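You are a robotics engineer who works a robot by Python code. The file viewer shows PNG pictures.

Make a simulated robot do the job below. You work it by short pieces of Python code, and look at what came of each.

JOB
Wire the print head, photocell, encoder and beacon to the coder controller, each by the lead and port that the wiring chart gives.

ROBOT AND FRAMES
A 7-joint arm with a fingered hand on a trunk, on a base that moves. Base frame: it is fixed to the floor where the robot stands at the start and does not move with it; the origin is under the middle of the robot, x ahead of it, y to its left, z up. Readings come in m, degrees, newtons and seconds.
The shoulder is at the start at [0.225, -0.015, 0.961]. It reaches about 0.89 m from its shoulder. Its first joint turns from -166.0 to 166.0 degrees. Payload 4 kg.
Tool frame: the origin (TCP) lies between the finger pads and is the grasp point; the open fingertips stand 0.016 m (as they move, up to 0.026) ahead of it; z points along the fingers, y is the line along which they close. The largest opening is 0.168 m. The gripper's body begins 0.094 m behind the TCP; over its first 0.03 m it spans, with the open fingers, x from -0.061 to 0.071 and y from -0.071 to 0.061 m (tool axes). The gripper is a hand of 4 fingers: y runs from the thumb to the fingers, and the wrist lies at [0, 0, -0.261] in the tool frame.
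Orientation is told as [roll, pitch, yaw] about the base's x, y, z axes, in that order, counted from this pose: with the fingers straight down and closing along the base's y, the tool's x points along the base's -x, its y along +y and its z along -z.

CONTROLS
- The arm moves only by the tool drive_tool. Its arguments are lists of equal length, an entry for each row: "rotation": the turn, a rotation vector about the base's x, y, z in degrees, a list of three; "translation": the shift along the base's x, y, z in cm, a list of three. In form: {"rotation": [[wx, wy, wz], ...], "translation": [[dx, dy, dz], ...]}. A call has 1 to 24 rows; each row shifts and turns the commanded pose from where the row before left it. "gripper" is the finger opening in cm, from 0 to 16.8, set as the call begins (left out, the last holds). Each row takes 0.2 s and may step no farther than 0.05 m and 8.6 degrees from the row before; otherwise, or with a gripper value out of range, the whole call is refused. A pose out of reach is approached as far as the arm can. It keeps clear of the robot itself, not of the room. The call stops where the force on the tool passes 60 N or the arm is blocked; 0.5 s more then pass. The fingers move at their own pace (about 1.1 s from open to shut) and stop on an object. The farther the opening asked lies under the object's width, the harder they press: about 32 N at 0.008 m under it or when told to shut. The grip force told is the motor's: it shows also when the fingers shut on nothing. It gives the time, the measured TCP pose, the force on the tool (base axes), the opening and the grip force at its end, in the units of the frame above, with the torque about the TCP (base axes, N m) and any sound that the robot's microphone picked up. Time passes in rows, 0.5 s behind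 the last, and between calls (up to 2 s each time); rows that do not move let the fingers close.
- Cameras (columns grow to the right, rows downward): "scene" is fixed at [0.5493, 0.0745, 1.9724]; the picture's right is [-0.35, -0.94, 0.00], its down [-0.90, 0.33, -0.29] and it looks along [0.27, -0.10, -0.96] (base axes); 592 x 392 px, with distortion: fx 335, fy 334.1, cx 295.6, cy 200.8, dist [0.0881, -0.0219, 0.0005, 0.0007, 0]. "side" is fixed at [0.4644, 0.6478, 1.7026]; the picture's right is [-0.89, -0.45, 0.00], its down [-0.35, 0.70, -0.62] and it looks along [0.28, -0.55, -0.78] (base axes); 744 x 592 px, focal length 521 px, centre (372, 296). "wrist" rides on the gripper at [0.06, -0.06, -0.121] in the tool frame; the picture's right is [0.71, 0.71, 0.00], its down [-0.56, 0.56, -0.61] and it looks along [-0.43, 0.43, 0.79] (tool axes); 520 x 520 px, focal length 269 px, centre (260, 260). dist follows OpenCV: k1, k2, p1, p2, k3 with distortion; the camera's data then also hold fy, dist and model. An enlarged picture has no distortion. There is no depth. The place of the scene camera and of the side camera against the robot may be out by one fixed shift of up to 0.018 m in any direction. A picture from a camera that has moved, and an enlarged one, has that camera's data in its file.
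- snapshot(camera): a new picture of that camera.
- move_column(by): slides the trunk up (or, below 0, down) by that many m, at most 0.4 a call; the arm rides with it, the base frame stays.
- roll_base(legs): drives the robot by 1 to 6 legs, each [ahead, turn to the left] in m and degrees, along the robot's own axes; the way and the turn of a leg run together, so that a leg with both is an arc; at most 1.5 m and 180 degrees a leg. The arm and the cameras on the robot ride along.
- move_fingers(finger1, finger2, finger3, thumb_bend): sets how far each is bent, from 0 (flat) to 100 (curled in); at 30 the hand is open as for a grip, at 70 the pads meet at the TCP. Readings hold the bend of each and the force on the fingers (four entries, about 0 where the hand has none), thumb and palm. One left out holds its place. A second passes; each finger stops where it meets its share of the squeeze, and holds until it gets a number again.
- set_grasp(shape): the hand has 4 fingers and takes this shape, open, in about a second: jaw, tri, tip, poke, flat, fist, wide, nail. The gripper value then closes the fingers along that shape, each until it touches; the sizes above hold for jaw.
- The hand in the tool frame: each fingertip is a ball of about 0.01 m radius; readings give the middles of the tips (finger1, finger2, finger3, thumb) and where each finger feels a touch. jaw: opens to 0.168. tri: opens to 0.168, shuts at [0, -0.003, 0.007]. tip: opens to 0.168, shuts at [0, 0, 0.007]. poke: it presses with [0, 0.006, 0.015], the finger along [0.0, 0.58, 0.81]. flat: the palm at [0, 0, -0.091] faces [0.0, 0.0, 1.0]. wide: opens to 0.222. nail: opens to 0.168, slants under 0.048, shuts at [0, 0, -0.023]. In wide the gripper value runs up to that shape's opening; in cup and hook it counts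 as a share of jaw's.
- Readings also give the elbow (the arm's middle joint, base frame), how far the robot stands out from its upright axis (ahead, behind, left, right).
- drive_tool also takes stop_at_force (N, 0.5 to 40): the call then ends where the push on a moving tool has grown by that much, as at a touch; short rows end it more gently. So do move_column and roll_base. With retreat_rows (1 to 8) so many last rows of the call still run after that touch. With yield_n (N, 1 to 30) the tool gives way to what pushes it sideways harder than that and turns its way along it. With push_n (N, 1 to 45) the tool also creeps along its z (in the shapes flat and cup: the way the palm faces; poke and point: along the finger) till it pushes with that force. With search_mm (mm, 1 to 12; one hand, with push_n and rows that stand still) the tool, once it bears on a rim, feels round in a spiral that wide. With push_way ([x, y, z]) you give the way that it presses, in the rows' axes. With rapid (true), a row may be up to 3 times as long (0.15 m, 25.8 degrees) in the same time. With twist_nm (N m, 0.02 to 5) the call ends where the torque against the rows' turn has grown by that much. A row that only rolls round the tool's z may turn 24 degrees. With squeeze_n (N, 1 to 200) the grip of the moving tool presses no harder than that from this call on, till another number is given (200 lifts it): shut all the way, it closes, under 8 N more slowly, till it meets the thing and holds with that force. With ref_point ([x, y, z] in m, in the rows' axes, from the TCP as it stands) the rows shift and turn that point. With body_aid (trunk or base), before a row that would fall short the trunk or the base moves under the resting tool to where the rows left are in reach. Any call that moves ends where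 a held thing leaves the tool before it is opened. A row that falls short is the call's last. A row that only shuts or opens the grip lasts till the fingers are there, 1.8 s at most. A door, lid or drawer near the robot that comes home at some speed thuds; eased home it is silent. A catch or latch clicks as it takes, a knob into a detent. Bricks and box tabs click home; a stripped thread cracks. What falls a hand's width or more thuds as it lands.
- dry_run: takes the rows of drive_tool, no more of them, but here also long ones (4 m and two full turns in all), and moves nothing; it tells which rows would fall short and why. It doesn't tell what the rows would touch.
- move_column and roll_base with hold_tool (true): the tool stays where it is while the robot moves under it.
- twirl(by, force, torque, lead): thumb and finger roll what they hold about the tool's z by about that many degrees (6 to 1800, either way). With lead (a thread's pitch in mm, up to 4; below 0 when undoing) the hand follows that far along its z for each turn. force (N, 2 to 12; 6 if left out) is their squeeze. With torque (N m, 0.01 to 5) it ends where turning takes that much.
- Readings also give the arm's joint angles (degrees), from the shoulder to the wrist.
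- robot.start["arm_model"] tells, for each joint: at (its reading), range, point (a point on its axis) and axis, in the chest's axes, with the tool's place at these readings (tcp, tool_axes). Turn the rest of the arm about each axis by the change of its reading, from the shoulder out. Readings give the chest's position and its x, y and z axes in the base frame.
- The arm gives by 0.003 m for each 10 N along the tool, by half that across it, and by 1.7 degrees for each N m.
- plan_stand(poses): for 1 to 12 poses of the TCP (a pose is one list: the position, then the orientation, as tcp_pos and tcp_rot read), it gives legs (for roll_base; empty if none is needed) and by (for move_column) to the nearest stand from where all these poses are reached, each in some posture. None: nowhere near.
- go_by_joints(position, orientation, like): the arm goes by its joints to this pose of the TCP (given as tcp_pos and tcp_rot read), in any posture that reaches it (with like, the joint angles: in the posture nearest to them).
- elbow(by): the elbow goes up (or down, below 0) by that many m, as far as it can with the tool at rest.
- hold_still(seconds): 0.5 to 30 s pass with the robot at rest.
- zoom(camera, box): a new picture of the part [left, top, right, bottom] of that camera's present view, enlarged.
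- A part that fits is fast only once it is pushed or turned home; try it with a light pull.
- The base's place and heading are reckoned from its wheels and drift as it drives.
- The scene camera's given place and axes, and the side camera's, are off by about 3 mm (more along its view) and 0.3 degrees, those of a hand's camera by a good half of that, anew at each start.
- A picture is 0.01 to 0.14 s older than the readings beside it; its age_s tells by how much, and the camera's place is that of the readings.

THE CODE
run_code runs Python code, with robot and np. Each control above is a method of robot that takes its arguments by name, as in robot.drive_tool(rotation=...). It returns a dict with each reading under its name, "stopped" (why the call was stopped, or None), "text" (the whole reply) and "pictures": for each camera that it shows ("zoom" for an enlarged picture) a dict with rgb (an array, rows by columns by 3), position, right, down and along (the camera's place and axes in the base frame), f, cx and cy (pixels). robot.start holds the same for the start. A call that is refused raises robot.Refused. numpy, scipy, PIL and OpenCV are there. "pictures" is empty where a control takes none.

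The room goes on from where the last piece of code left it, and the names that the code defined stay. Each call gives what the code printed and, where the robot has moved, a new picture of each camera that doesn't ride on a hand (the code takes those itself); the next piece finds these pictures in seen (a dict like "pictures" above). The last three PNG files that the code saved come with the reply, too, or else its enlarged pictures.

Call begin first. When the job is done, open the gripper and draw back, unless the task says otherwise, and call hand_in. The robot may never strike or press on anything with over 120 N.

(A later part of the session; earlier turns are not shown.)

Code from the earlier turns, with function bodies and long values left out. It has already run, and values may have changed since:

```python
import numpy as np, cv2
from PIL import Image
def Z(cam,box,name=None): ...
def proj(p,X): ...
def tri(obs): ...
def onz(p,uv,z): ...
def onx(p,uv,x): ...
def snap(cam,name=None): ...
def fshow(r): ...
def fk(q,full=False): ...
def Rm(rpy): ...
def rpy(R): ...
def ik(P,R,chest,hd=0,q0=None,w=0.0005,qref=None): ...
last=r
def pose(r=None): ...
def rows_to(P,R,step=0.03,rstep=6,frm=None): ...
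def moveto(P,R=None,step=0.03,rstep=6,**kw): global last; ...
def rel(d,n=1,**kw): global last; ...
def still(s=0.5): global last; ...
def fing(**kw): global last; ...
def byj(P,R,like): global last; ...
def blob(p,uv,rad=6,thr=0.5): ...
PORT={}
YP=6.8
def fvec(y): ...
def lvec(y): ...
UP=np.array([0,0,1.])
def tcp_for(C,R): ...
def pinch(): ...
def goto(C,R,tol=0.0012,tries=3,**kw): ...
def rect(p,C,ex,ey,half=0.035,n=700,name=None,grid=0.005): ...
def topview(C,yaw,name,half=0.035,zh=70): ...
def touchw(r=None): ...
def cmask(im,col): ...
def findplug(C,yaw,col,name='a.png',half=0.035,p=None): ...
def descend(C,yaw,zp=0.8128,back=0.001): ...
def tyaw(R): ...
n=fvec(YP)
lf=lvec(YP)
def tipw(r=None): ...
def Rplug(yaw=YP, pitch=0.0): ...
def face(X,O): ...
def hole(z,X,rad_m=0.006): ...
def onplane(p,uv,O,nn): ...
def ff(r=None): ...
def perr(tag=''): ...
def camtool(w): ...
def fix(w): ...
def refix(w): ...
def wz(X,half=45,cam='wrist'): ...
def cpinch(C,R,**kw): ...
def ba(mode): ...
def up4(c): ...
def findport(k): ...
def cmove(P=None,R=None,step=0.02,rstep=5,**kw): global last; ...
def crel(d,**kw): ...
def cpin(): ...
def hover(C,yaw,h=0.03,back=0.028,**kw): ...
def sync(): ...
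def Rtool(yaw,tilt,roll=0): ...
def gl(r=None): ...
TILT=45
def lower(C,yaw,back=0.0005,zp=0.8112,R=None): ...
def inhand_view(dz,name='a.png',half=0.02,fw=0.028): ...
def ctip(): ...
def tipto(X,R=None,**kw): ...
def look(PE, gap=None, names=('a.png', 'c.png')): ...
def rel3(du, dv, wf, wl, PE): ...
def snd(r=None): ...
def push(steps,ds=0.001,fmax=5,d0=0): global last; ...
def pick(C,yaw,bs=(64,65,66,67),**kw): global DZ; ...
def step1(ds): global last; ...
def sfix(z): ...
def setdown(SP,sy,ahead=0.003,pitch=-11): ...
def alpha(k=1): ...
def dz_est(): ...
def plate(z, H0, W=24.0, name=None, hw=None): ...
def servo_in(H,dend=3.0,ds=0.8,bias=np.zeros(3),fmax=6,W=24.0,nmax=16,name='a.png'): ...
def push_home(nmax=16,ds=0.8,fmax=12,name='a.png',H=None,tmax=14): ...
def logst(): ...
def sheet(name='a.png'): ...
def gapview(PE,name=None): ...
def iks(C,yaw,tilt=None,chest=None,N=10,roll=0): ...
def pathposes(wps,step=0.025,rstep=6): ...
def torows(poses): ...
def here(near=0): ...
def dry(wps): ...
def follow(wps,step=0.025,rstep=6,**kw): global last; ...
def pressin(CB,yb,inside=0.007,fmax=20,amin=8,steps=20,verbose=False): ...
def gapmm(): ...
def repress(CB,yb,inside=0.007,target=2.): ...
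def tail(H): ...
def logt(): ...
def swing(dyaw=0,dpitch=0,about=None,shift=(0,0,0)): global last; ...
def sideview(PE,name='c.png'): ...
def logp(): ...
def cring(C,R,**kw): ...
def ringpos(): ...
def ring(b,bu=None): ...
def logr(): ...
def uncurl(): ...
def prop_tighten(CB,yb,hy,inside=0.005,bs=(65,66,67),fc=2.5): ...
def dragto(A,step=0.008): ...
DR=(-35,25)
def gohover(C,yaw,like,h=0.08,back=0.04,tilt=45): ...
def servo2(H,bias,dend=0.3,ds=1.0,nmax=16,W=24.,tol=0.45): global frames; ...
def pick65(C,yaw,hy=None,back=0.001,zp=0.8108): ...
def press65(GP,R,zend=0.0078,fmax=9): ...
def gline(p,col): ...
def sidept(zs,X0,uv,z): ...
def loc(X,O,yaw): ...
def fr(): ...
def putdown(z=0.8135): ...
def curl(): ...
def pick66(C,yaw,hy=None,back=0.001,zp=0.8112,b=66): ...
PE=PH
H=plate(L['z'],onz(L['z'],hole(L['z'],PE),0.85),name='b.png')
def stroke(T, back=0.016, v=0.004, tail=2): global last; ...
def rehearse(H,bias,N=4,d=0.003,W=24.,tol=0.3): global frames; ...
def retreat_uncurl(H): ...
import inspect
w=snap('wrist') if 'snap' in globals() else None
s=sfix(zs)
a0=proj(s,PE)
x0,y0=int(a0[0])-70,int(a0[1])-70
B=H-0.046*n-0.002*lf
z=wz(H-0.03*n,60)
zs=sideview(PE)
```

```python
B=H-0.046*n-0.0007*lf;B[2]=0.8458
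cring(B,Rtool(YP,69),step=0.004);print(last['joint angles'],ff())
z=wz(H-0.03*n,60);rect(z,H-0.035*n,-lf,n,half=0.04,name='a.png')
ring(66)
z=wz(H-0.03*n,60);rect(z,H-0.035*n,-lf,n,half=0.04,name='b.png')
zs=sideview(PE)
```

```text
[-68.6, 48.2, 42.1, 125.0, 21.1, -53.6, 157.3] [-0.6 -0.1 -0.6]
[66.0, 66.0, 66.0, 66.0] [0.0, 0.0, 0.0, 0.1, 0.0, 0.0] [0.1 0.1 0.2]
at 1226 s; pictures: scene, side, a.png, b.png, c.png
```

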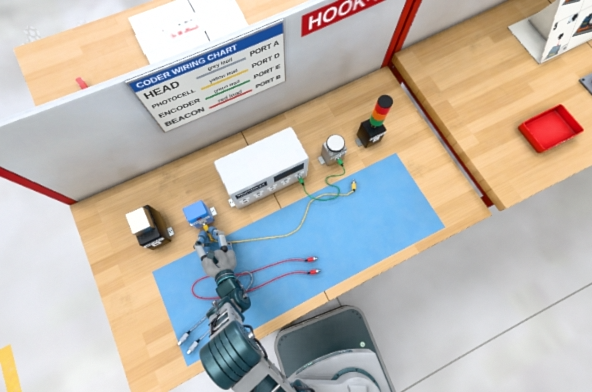

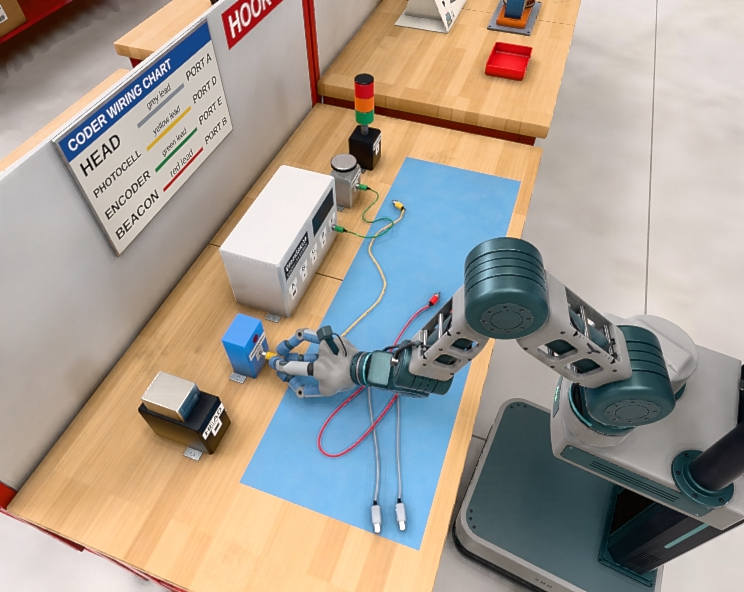

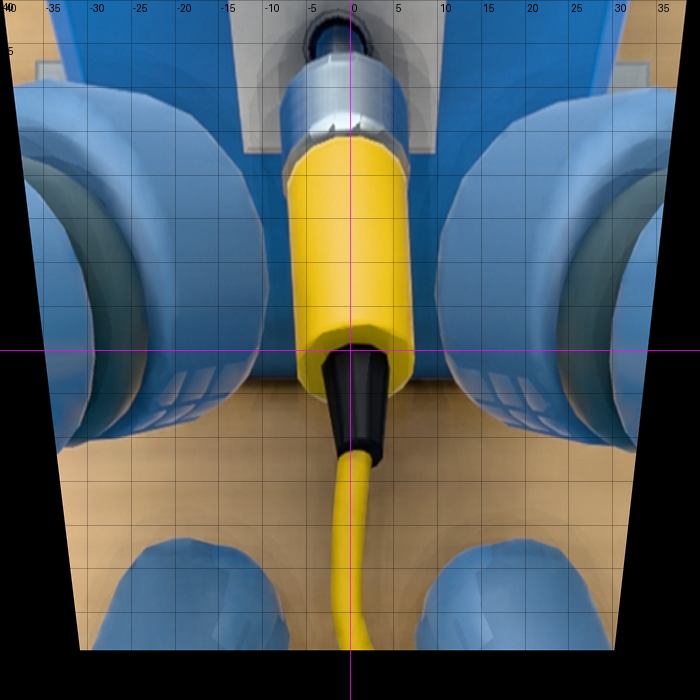

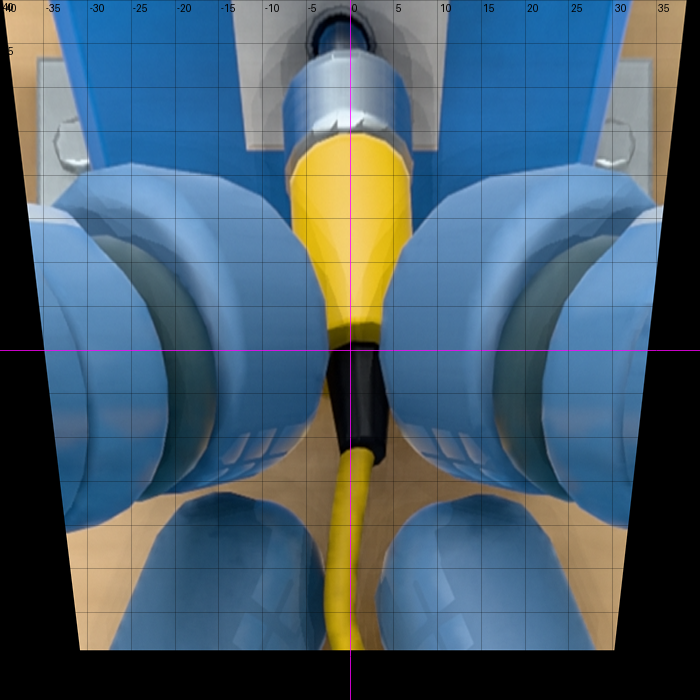

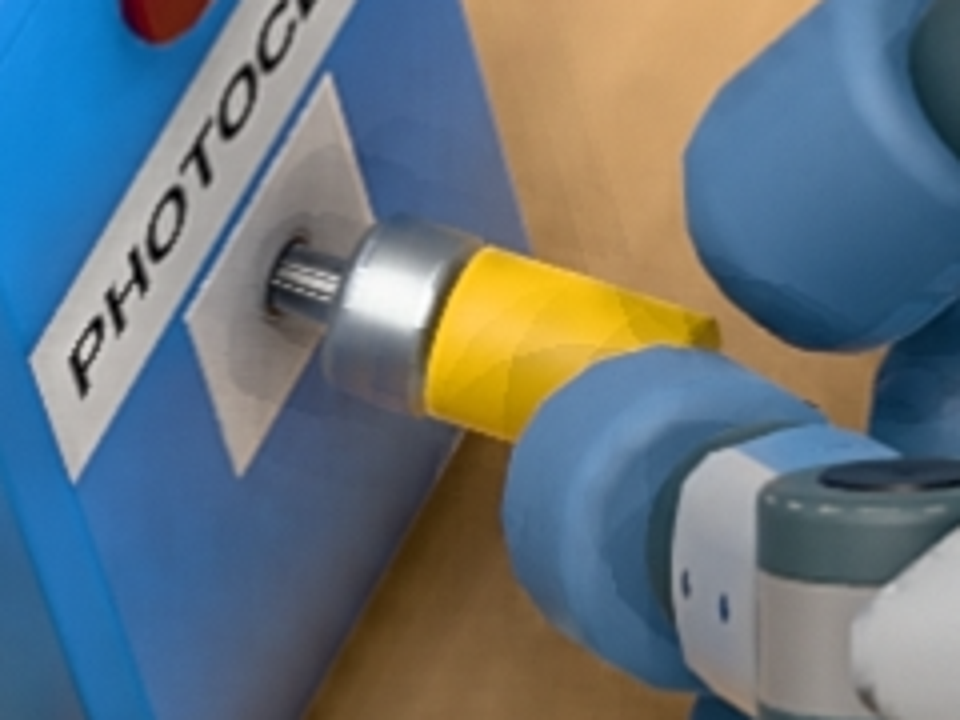

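```python
ring(67,66)
B=H-0.0455*n-0.0004*lf;B[2]=0.8497
cring(B,Rtool(YP,78),step=0.002,rstep=2);print(last['joint angles'],ff())
ring(68)
frames=[];logr()
z=wz(H-0.03*n,60);rect(z,H-0.035*n,-lf,n,half=0.04,name='b.png')
zs=sideview(PE)
```

```text
[66.0, 67.0, 67.0, 66.0] [0.1, 0.0, 0.0, 0.0, 0.0, 0.0] [ 0.2 -0.2 -0. ]
[-82.9, 64.9, 52.9, 114.9, 24.9, -63.7, 160.0] [-0.2  0.  -0.3]
[68.0, 67.0, 68.0, 68.0] [0.1, 0.1, 0.1, 0.0, 0.0, 0.1] [-0.4 -0.4 -0.2]
ring [-45.5  -0.4  -1. ] F [-0.4 -0.4 -0.2] fing [0.1, 0.1, 0.1] 0.0 [68.0, 67.0, 68.0, 68.0] []
at 1230 s; pictures: scene, side, b.png, c.png
```

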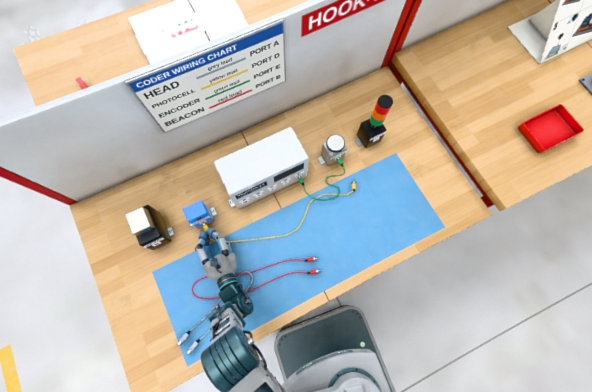

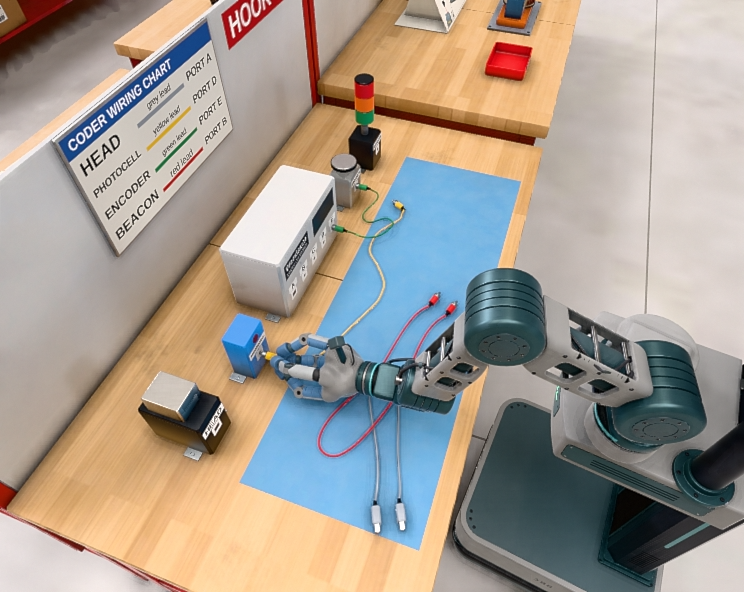

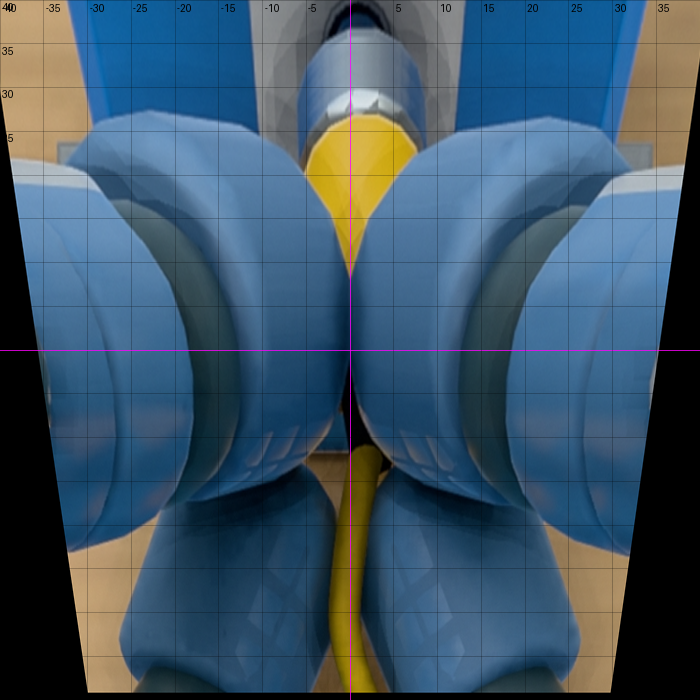

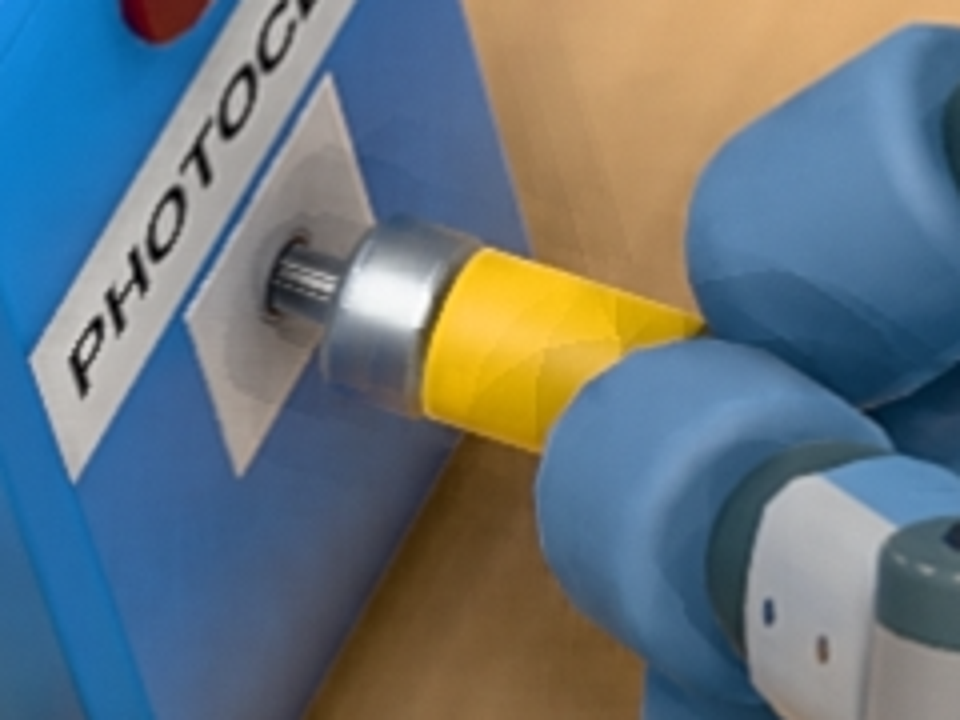

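```python
step1(0.002*n+0.0007*UP-0.0005*lf);logr()
ring(70);logr()
for i in range(9):
    step1(0.001*n);F=logr()
    if abs(F[0])>14: break
sheet()
z=wz(H-0.03*n,60);rect(z,H-0.025*n,-lf,n,half=0.04,name='b.png')
```

```text
ring [-43.5  -0.9  -0.3] F [-0.2 -0.  -0.1] fing [0.0, 0.5, 0.1] 0.0 [68.0, 68.0, 68.0, 68.0] []
[68.0, 69.0, 68.0, 70.0] [0.1, 0.0, 0.0, 0.0, 0.0, 0.1] [-1.9 -0.4 -0.2]
ring [-43.5  -0.9  -0.3] F [-1.9 -0.4 -0.2] fing [0.1, 0.0, 0.0] 0.0 [68.0, 69.0, 68.0, 70.0] []
ring [-42.5  -0.9  -0.3] F [-2.6 -0.   0. ] fing [2.5, 5.2, 0.5] 4.7 [70.0, 69.0, 68.0, 70.0] []
ring [-41.5  -0.9  -0.3] F [-4.9 -0.5 -0.2] fing [3.0, 5.6, 0.3] 5.1 [70.0, 69.0, 68.0, 70.0] []
ring [-40.5  -0.9  -0.3] F [-6.6 -0.1  0.4] fing [3.3, 5.8, 0.5] 5.5 [70.0, 69.0, 68.0, 70.0] []
ring [-39.5  -0.9  -0.3] F [-7.2 -0.2 -0.2] fing [3.3, 5.8, 0.4] 5.6 [70.0, 69.0, 68.0, 70.0] []
ring [-38.5  -0.9  -0.3] F [-6.9  0.   0.1] fing [3.0, 4.0, 3.1] 4.9 [70.0, 69.0, 70.0, 69.0] []
ring [-37.5  -0.9  -0.3] F [-8.7 -0.4  0.5] fing [3.9, 2.3, 1.6] 3.1 [69.0, 69.0, 69.0, 70.0] []
ring [-36.5  -0.9  -0.3] F [-10.3   0.3   1. ] fing [2.7, 5.0, 2.9] 7.5 [70.0, 69.0, 69.0, 70.0] []
ring [-35.5  -0.9  -0.3] F [-11.6  -0.2   1.2] fing [8.2, 5.0, 3.1] 5.4 [70.0, 69.0, 69.0, 69.0] []
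ring [-34.5  -0.9  -0.3] F [-7.6 -0.3  1. ] fing [7.2, 3.9, 2.7] 2.9 [70.0, 69.0, 69.0, 68.0] ['heard: snap']
at 1243 s; pictures: scene, side, a.png, b.png
```

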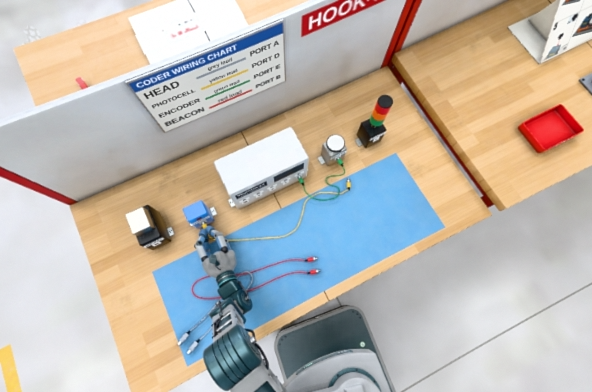

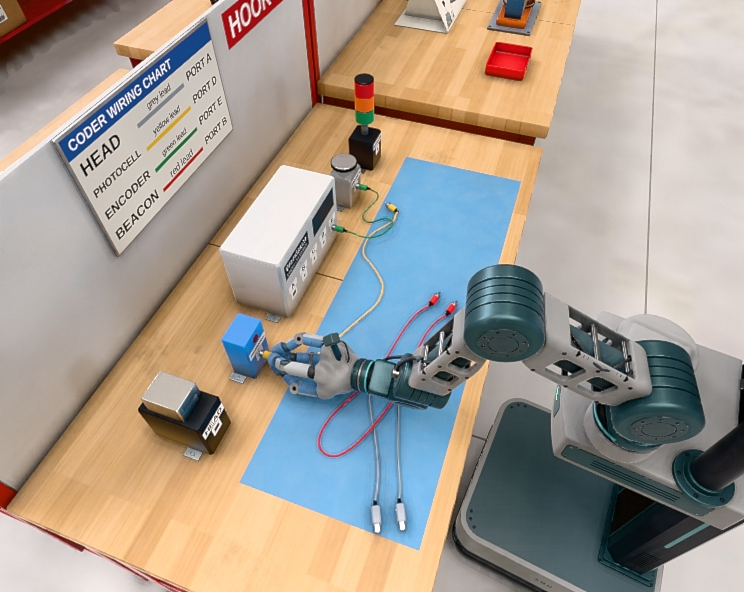

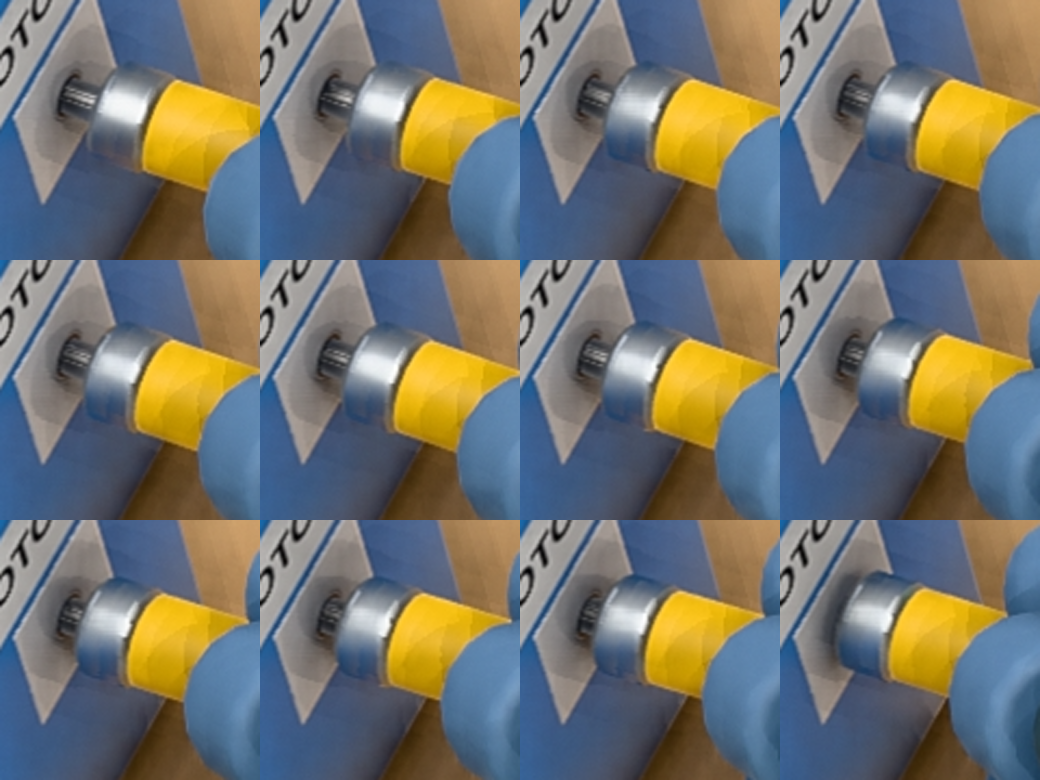

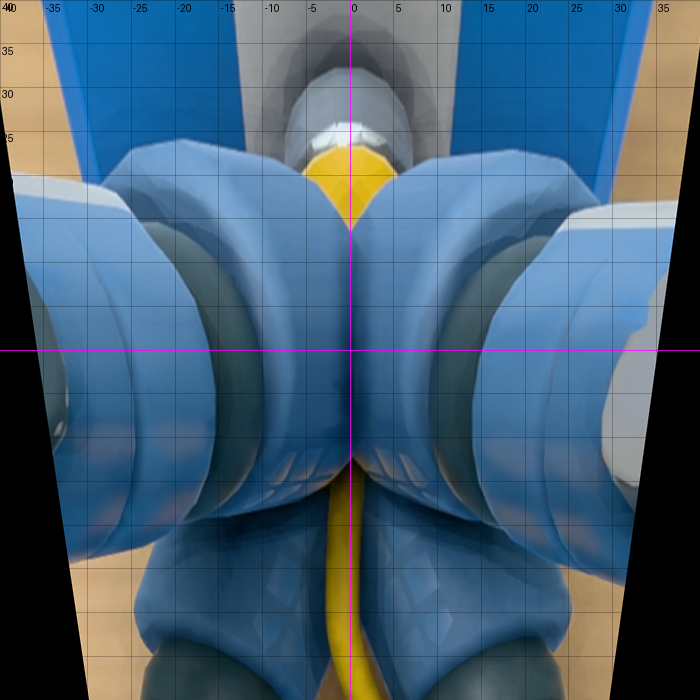

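```python
frames=[]
for i in range(7):
    step1(0.001*n);F=logr()
    if abs(F[0])>17: break
step1(-0.005*n);logr()
for i in range(6):
    step1(-0.0015*n);F=logr()
    if F[0]>2.8: break
sheet()
```

```text
ring [-33.5  -0.9  -0.3] F [-6.7  0.3  0.5] fing [1.9, 1.5, 1.6] 2.8 [70.0, 69.0, 69.0, 69.0] []
ring [-32.5  -0.9  -0.3] F [-9.1  0.5  2. ] fing [3.3, 1.8, 1.4] 3.8 [70.0, 69.0, 68.0, 70.0] []
ring [-31.5  -0.9  -0.3] F [-9.2  0.3  2.2] fing [7.0, 5.9, 4.1] 2.8 [69.0, 69.0, 69.0, 69.0] []
ring [-30.5  -0.9  -0.3] F [-11.7   0.7   2.4] fing [10.6, 5.9, 4.2] 3.4 [69.0, 69.0, 69.0, 70.0] []
ring [-29.5  -0.9  -0.3] F [-13.2  -0.1   2.6] fing [10.9, 5.9, 4.3] 3.4 [70.0, 69.0, 69.0, 69.0] []
ring [-28.5  -0.9  -0.3] F [-14.3   0.1   3.1] fing [12.1, 5.8, 4.7] 3.9 [70.0, 69.0, 69.0, 69.0] []
ring [-27.5  -0.9  -0.3] F [-18.7  -0.1   4.2] fing [11.0, 5.9, 3.3] 11.4 [70.0, 69.0, 69.0, 70.0] []
ring [-32.5  -0.9  -0.3] F [-7.1  0.9  2.1] fing [5.0, 4.2, 1.7] 8.7 [70.0, 69.0, 69.0, 70.0] []
ring [-34.   -0.9  -0.3] F [-5.   0.9  1.4] fing [5.2, 4.7, 3.8] 3.3 [69.0, 69.0, 69.0, 70.0] []
ring [-35.5  -0.9  -0.3] F [-3.   0.7  1.8] fing [5.7, 5.0, 3.7] 4.3 [70.0, 69.0, 69.0, 70.0] []
ring [-37.   -0.9  -0.3] F [0.3 1.  2.1] fing [4.4, 4.4, 3.4] 4.4 [70.0, 69.0, 69.0, 70.0] []
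ring [-38.5  -0.9  -0.3] F [4.3 1.1 1. ] fing [3.4, 4.5, 3.0] 3.7 [70.0, 69.0, 69.0, 70.0] []
at 1258 s; pictures: scene, side, a.png
```

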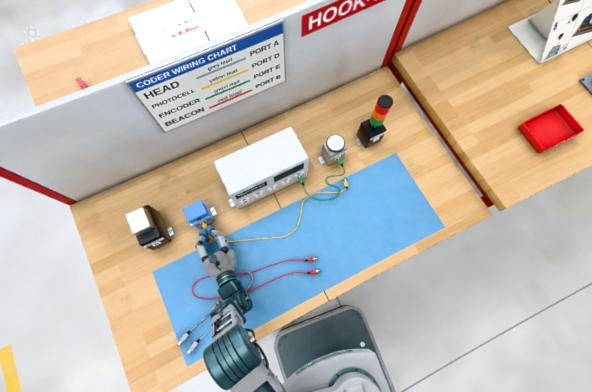

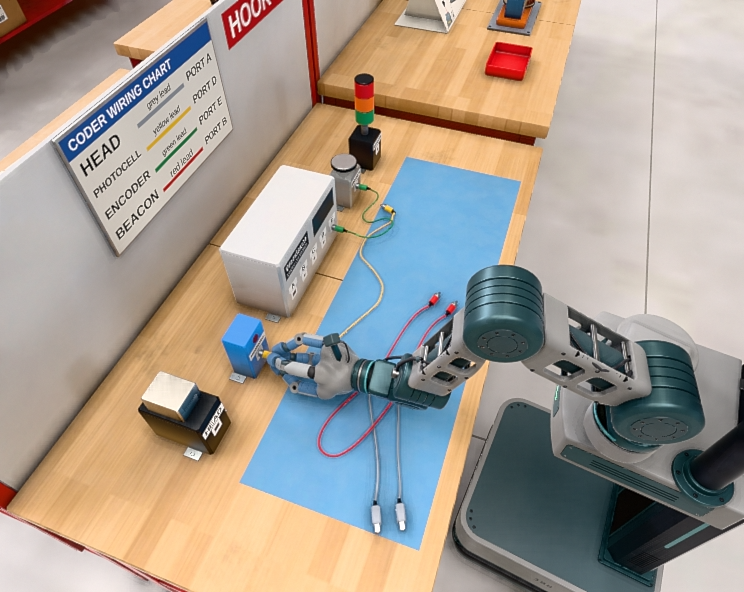

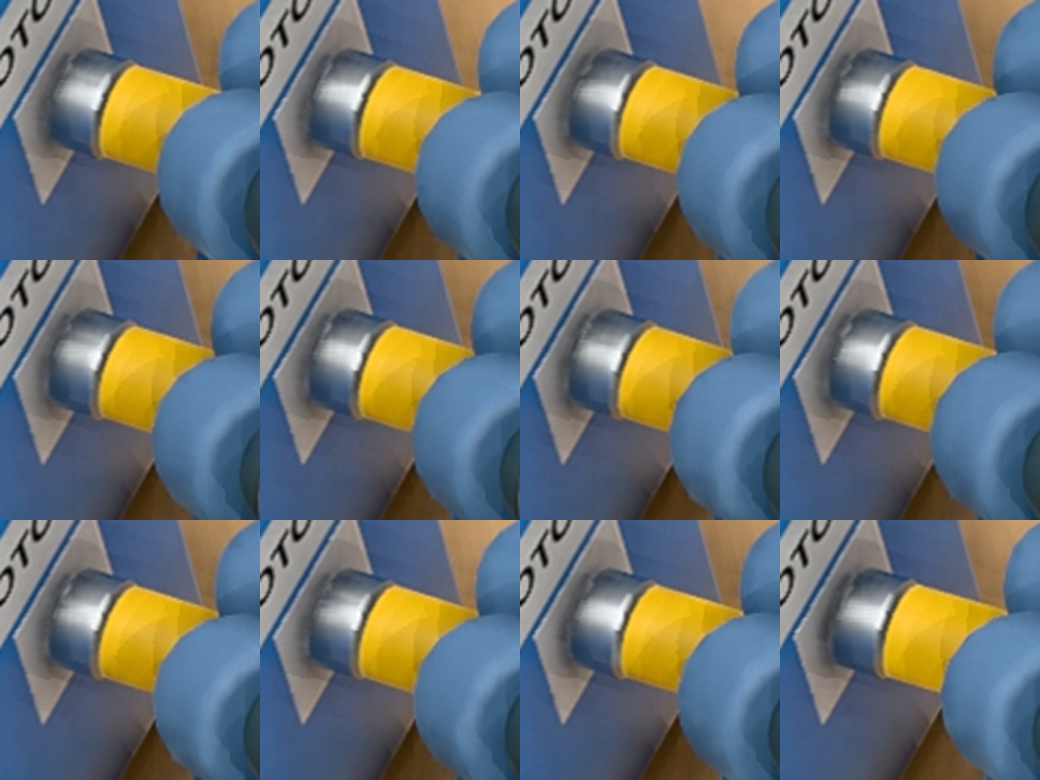

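```python
step1(0.0015*n)
ring(66)
cring(H-0.047*n+0.002*UP-0.0007*lf,Rtool(YP,68),step=0.004,rstep=3)
ring(62)
cring(H-0.052*n+0.035*UP,Rtool(YP,62),step=0.006);print(ff())
z=wz(H-0.03*n,60);rect(z,H-0.025*n,-lf,n,half=0.04,name='b.png')
cring(H-0.07*n+0.08*UP,Rtool(YP,48),step=0.01);print(ff(),last['joint angles'])
zs=wz(np.array([0.85,-0.15,0.81]),70,'side');Image.fromarray(zs['rgb']).save('c.png')
zc=wz(np.array([0.85,-0.15,0.81]),45,'scene');Image.fromarray(zc['rgb']).save('a.png')
```

```text
[66.0, 66.0, 66.0, 66.0] [0.0, 0.0, 0.0, 0.1, 0.1, 0.0] [0.7 0.2 0.3]
[62.0, 62.0, 62.0, 62.0] [0.0, 0.0, 0.1, 0.0, 0.0, 0.1] [0.2 0.1 0.5]
[-0.1 -0.3  0.1]
[-0.  -0.1 -0.6] [-71.8, 55.7, 15.5, 118.6, 7.0, -1.8, 141.3]
at 1265 s; pictures: scene, side, b.png, c.png, a.png
```

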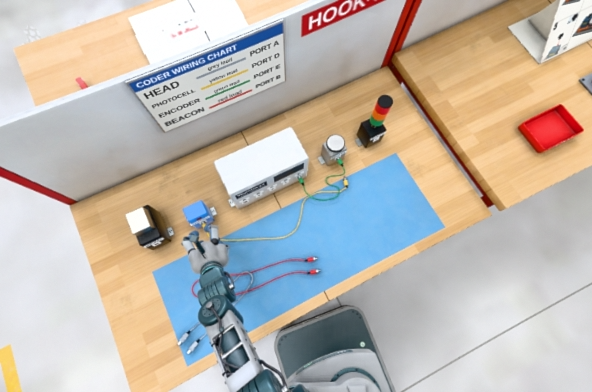

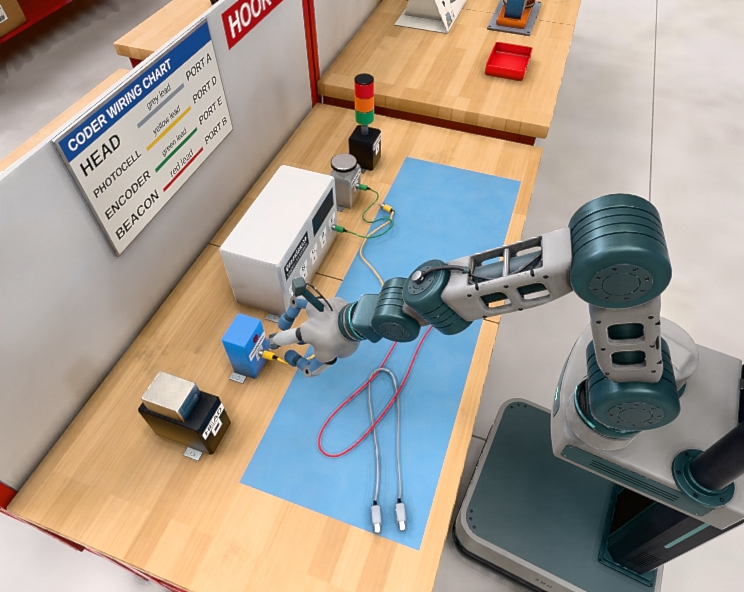

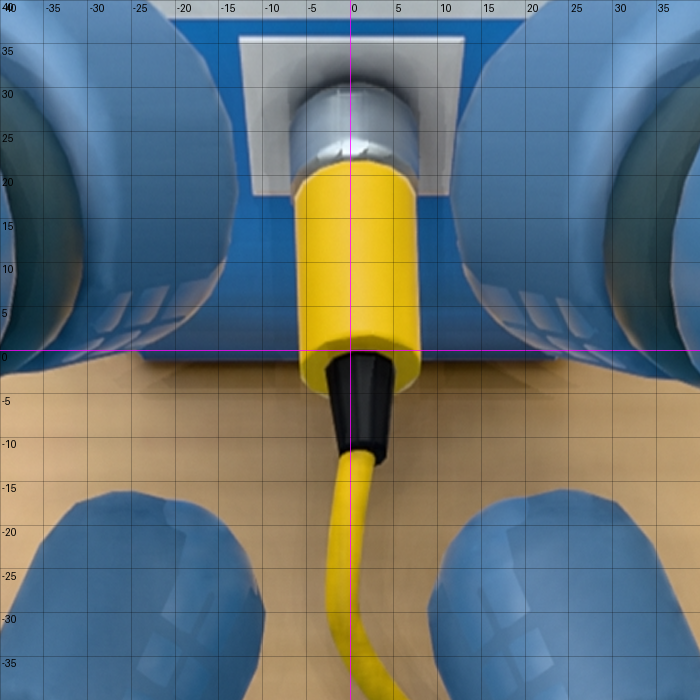

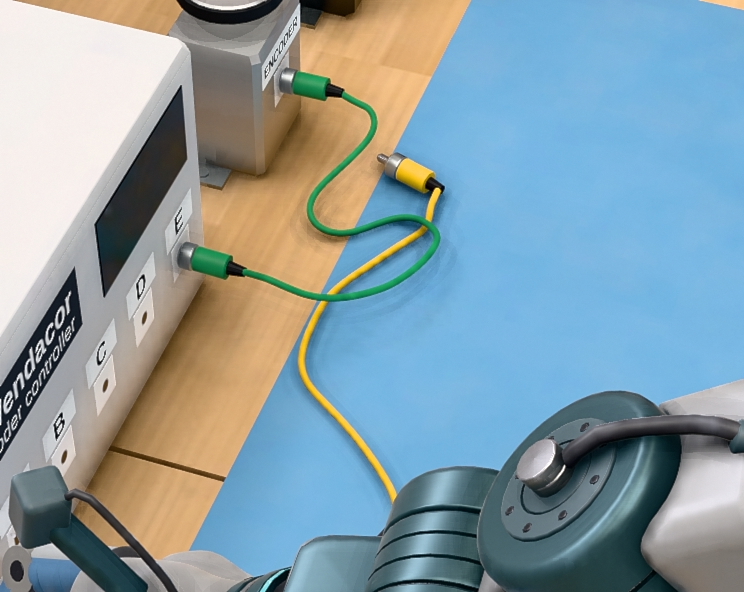

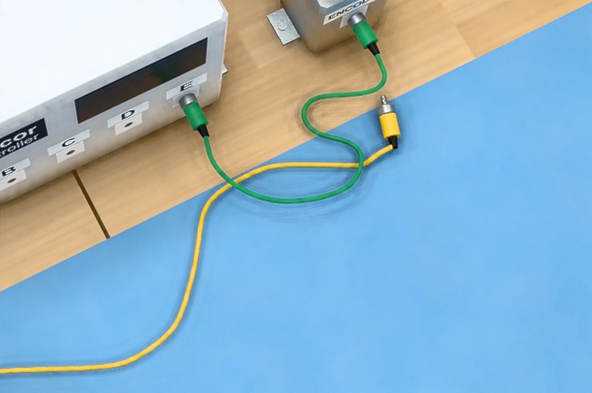

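```python
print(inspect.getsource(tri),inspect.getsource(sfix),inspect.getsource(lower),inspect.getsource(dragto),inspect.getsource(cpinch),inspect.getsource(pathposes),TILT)
s=sfix(zs)
pairs=[('Y body',(389,124),(415,175)),('Y tip',(383,98),(380,157)),('Yboot',(395,147),(440,188)),('g far-left',(304,113),(310,212)),('g right',(362,163),(437,238)),('g enc',(385,75),(375,120)),('gE',(207,143),(250,273))]
for nm,a,b in pairs:
    print(nm,tri([zc,s],[a,b]) if tri.__code__.co_argcount==2 else None, np.round(onz(zc,a,0.807),4),np.round(onz(s,b,0.807),4))
```

```text
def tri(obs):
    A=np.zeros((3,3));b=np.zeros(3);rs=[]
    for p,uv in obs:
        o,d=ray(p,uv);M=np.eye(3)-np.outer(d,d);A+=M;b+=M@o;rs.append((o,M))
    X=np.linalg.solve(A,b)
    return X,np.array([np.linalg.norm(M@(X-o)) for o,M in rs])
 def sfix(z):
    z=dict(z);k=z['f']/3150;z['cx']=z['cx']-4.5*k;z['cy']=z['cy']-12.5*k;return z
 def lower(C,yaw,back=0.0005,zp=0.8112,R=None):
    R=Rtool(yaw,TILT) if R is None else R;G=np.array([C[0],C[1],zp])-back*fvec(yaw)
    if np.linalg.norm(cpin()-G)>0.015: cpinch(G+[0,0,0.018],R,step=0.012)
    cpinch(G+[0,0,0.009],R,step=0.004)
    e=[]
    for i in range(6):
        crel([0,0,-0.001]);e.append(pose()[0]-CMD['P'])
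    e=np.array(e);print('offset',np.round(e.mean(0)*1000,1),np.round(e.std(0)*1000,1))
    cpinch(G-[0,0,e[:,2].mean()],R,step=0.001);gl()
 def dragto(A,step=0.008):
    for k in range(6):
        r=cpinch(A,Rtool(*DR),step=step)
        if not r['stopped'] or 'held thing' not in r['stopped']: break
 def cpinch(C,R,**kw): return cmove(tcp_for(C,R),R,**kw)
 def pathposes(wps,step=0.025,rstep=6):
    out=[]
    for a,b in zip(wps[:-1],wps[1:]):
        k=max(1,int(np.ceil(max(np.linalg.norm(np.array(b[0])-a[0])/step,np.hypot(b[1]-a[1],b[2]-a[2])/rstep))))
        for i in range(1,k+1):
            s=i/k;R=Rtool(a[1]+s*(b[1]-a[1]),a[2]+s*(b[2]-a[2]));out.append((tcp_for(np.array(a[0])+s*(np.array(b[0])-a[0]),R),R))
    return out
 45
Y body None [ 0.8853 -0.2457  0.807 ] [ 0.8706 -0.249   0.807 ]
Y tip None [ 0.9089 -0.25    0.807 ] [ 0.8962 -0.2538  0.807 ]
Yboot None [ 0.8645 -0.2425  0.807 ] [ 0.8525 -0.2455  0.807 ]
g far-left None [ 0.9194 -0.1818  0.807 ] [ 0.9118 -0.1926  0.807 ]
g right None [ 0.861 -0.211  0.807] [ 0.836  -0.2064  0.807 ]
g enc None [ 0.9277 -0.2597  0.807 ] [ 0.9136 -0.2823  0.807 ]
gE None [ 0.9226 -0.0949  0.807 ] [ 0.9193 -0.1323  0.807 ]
at 1265 s; pictures: none, as the robot has not moved
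```

```python
cring(H-0.10*n+0.12*UP,Rtool(YP,45),step=0.015)
curl()
C=np.array([0.8706,-0.249,0.807]);yaw=-10
gohover(C,yaw,[-5,40,25,120,-20,0,110],h=0.10,back=0.06)
p=snap('wrist','b.png')
p=fix(p);rect(p,C+[-0.01,0.03,0],-lvec(0),fvec(0),half=0.1,name='a.png',grid=0.02)
```

```text
[62.0, 100.0, 87.0, 62.0] [[0.1, -23.4, -56.0], [17.2, -0.2, -24.8]]
[-1.4, 54.2, 12.3, 130.6, -28.8, 0.8, 101.9] None
at 1273 s; pictures: scene, side, b.png, a.png
```

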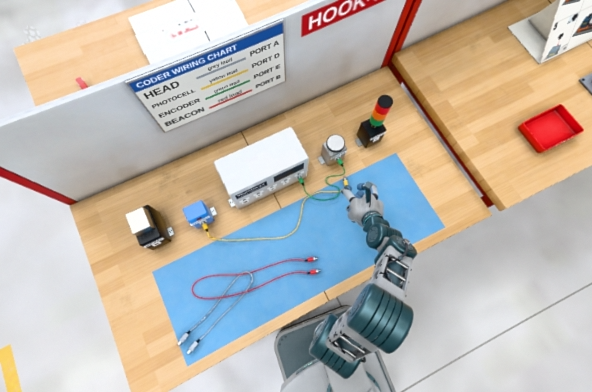

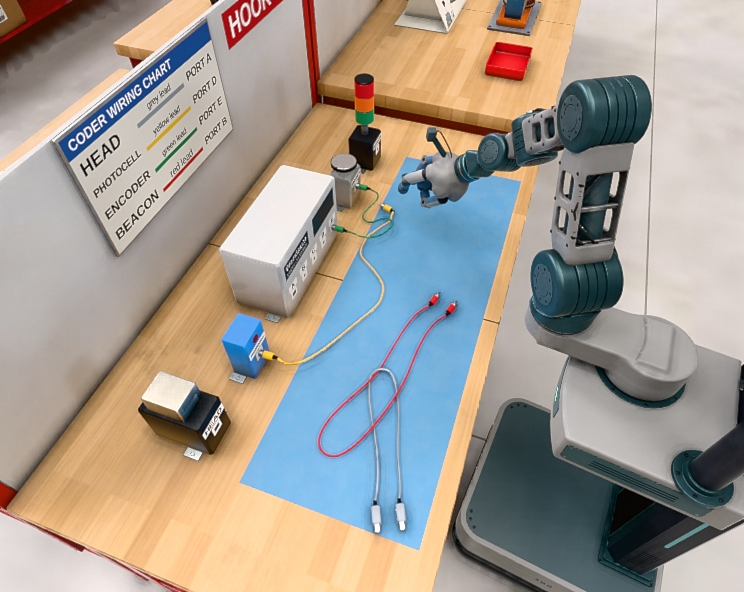

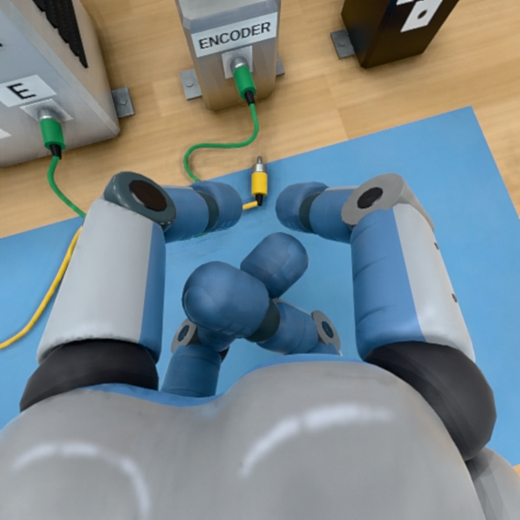

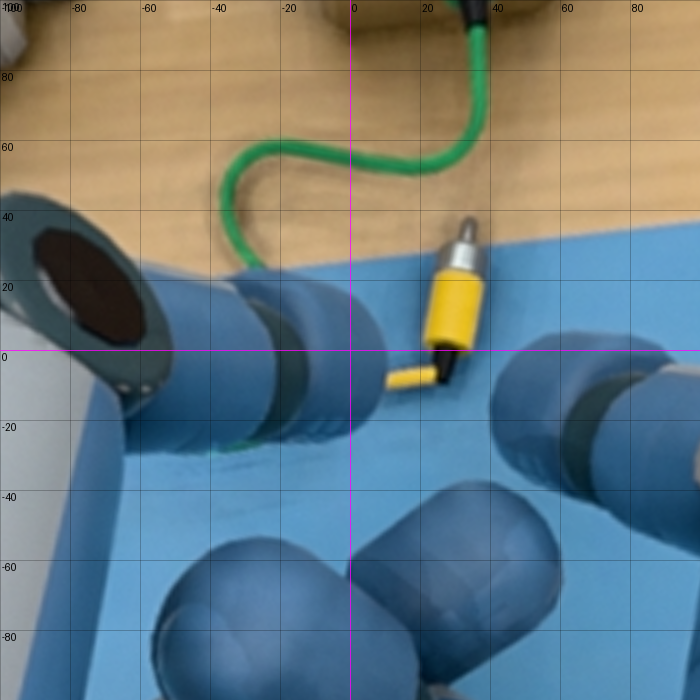

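```python
C=np.array([0.8745,-0.2485,0.807])
hover(C,-10,h=0.04,back=0.022,step=0.012);print(ff())
C,yaw=findplug(C,-10,'y');print(C,yaw)
zs=wz(np.array([0.85,-0.22,0.82]),49,'side');Image.fromarray(zs['rgb']).save('c.png')
p=snap('wrist','b.png')
```

```text
[0.1 0.  0.4]
width 0.0136 len 0.0216 off [ 0.0001 -0.0029] dyaw 0.0
[ 0.8716 -0.248   0.807 ] -10.0
at 1275 s; pictures: scene, side, a.png, c.png, b.png
```

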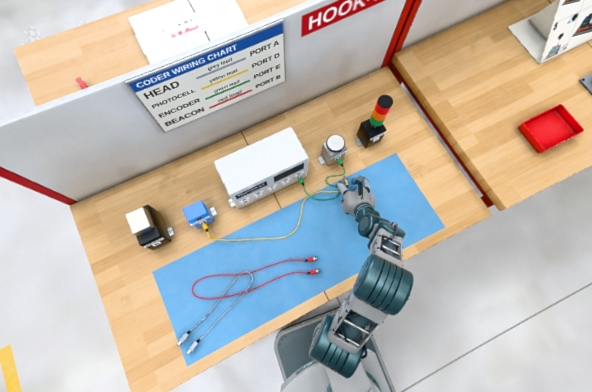

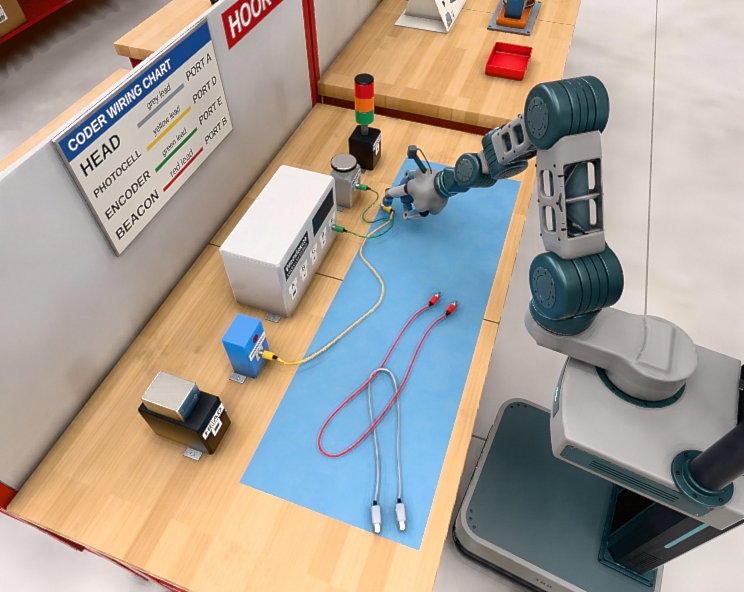

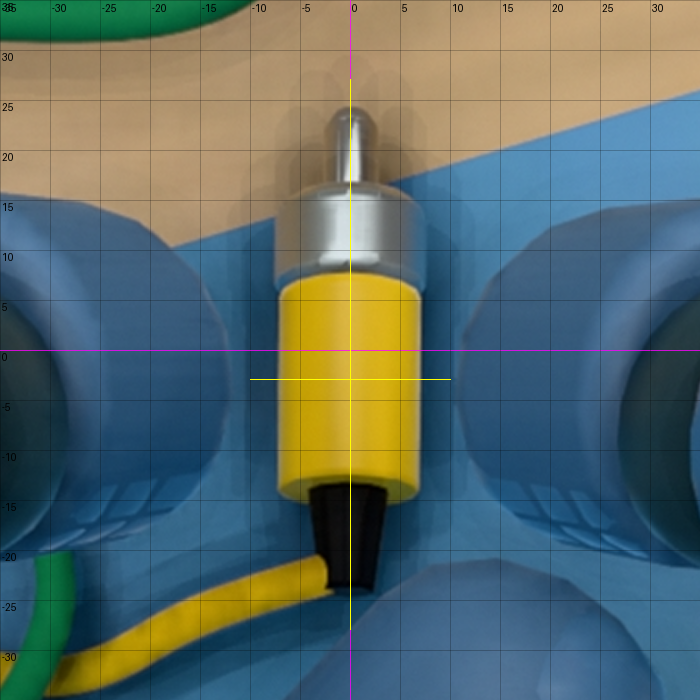

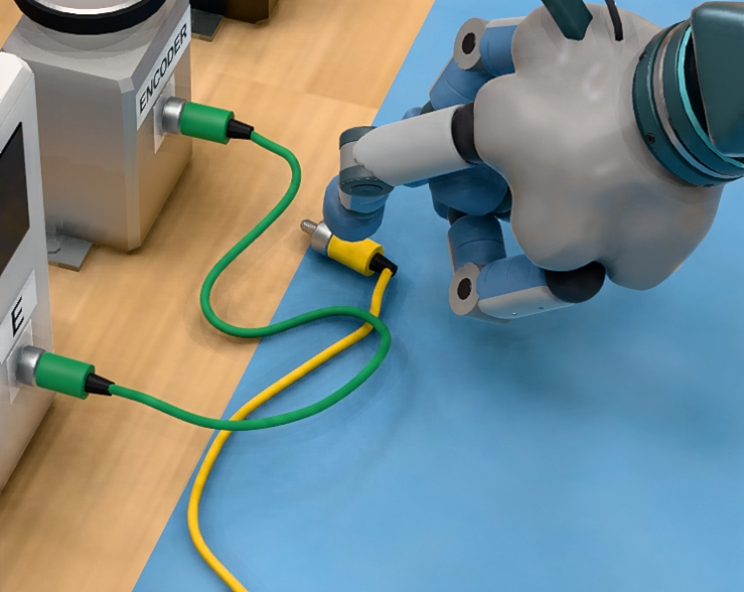

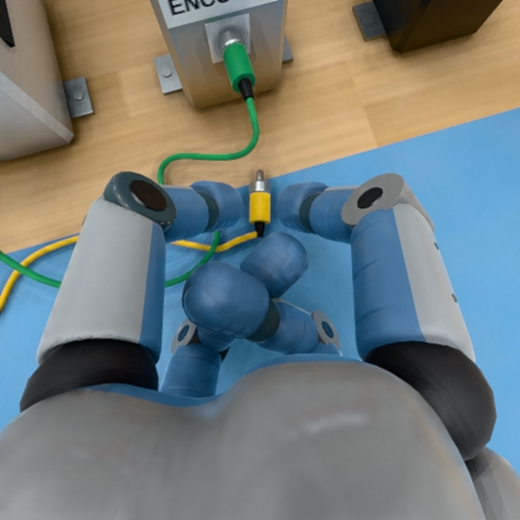

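```python
cpinch(np.array([0.80,-0.26,0.92]),Rtool(0,35),step=0.02)
def topview(C=(0.76,0.0),half=0.3,name='a.png',cam='side',z=0.803):
    X=np.array([C[0],C[1],z])
    p=sfix(wz(X,int(half*520),cam)) if cam=='side' else wz(X,int(half*330),cam)
    rect(p,X,-lvec(0),fvec(0),half=half,n=900,name=name,grid=0.05);return p
topview((0.8,-0.05),0.25)
print(PORT, DR)
```

```text
{'B': array([0.9199, 0.0631, 0.85  ]), 'C': array([0.9257, 0.0115, 0.85  ]), 'D': array([ 0.9312, -0.0398,  0.85  ]), 'E': array([ 0.9386, -0.0905,  0.85  ]), 'enc': array([ 0.9567, -0.2444,  0.85  ]), 'bea': array([ 0.9755, -0.4045,  0.85  ]), 'pho': array([0.894 , 0.2706, 0.85  ]), 'head': array([0.8744, 0.4288, 0.85  ]), 'A': array([0.9132, 0.1154, 0.85  ])} (-35, 25)
at 1276 s; pictures: scene, side, a.png
```

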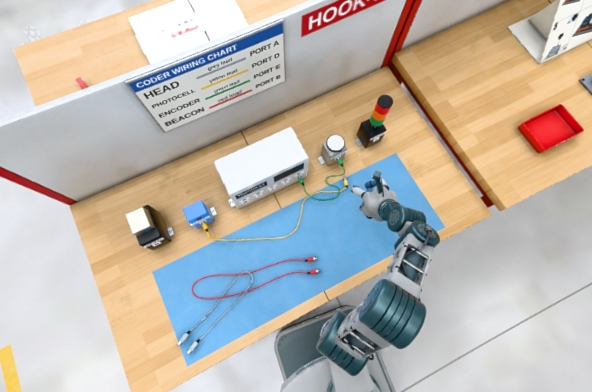

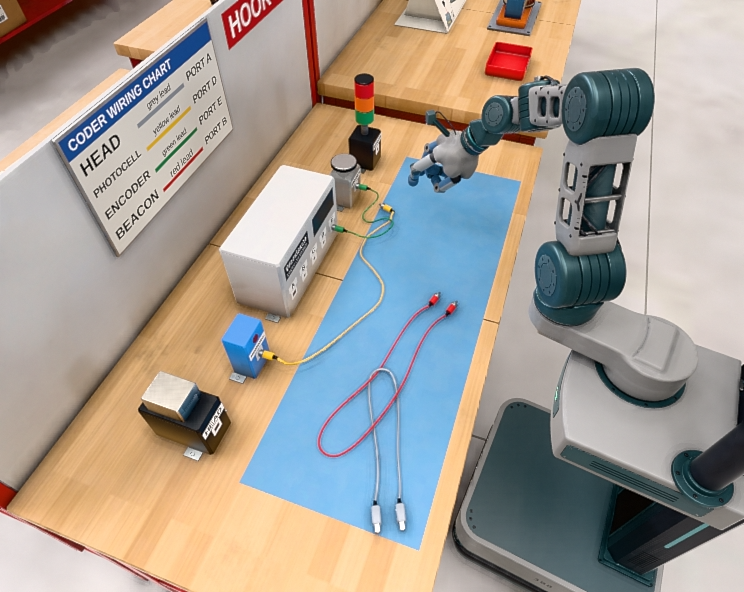

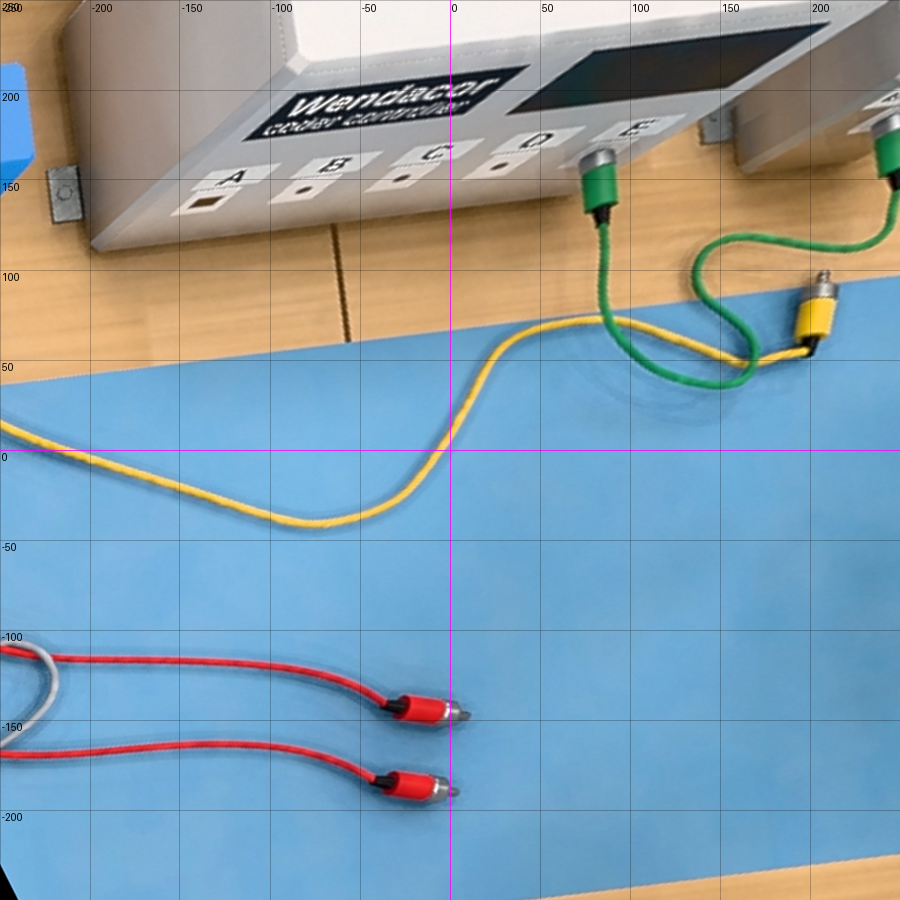

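```python
fing(finger1=68,thumb_bend=68)
DR=(35,25)
A0=np.array([0.815,-0.008,0.8133])
follow([here(),(np.array([0.78,-0.10,0.93]),20,30),(A0+[0,0,0.07],35,25)],step=0.025)
dragto(A0+[0,0,0.012]);cpinch(A0,Rtool(*DR),step=0.002);print(ff(),perr() if callable(perr) else '')
snap('wrist','b.png')
dragto(np.array([0.745,-0.075,0.8133]));print(ff(),last['joint angles'])
topview((0.8,-0.05),0.25)
snap('wrist','c.png');
```

```text
[-10.4, 35.9, 12.4, 120.6, -25.5, 31.6, 90.7]
 err [1.1 0.8 0.5] rot [-0.   0.1  0.1]
[ 0.1 -0.3  0.4] None
[2.3 5.  2.3] [-1.7, 41.9, 16.3, 135.2, -26.1, 19.7, 70.4]
at 1287 s; pictures: scene, side, b.png, a.png, c.png
```

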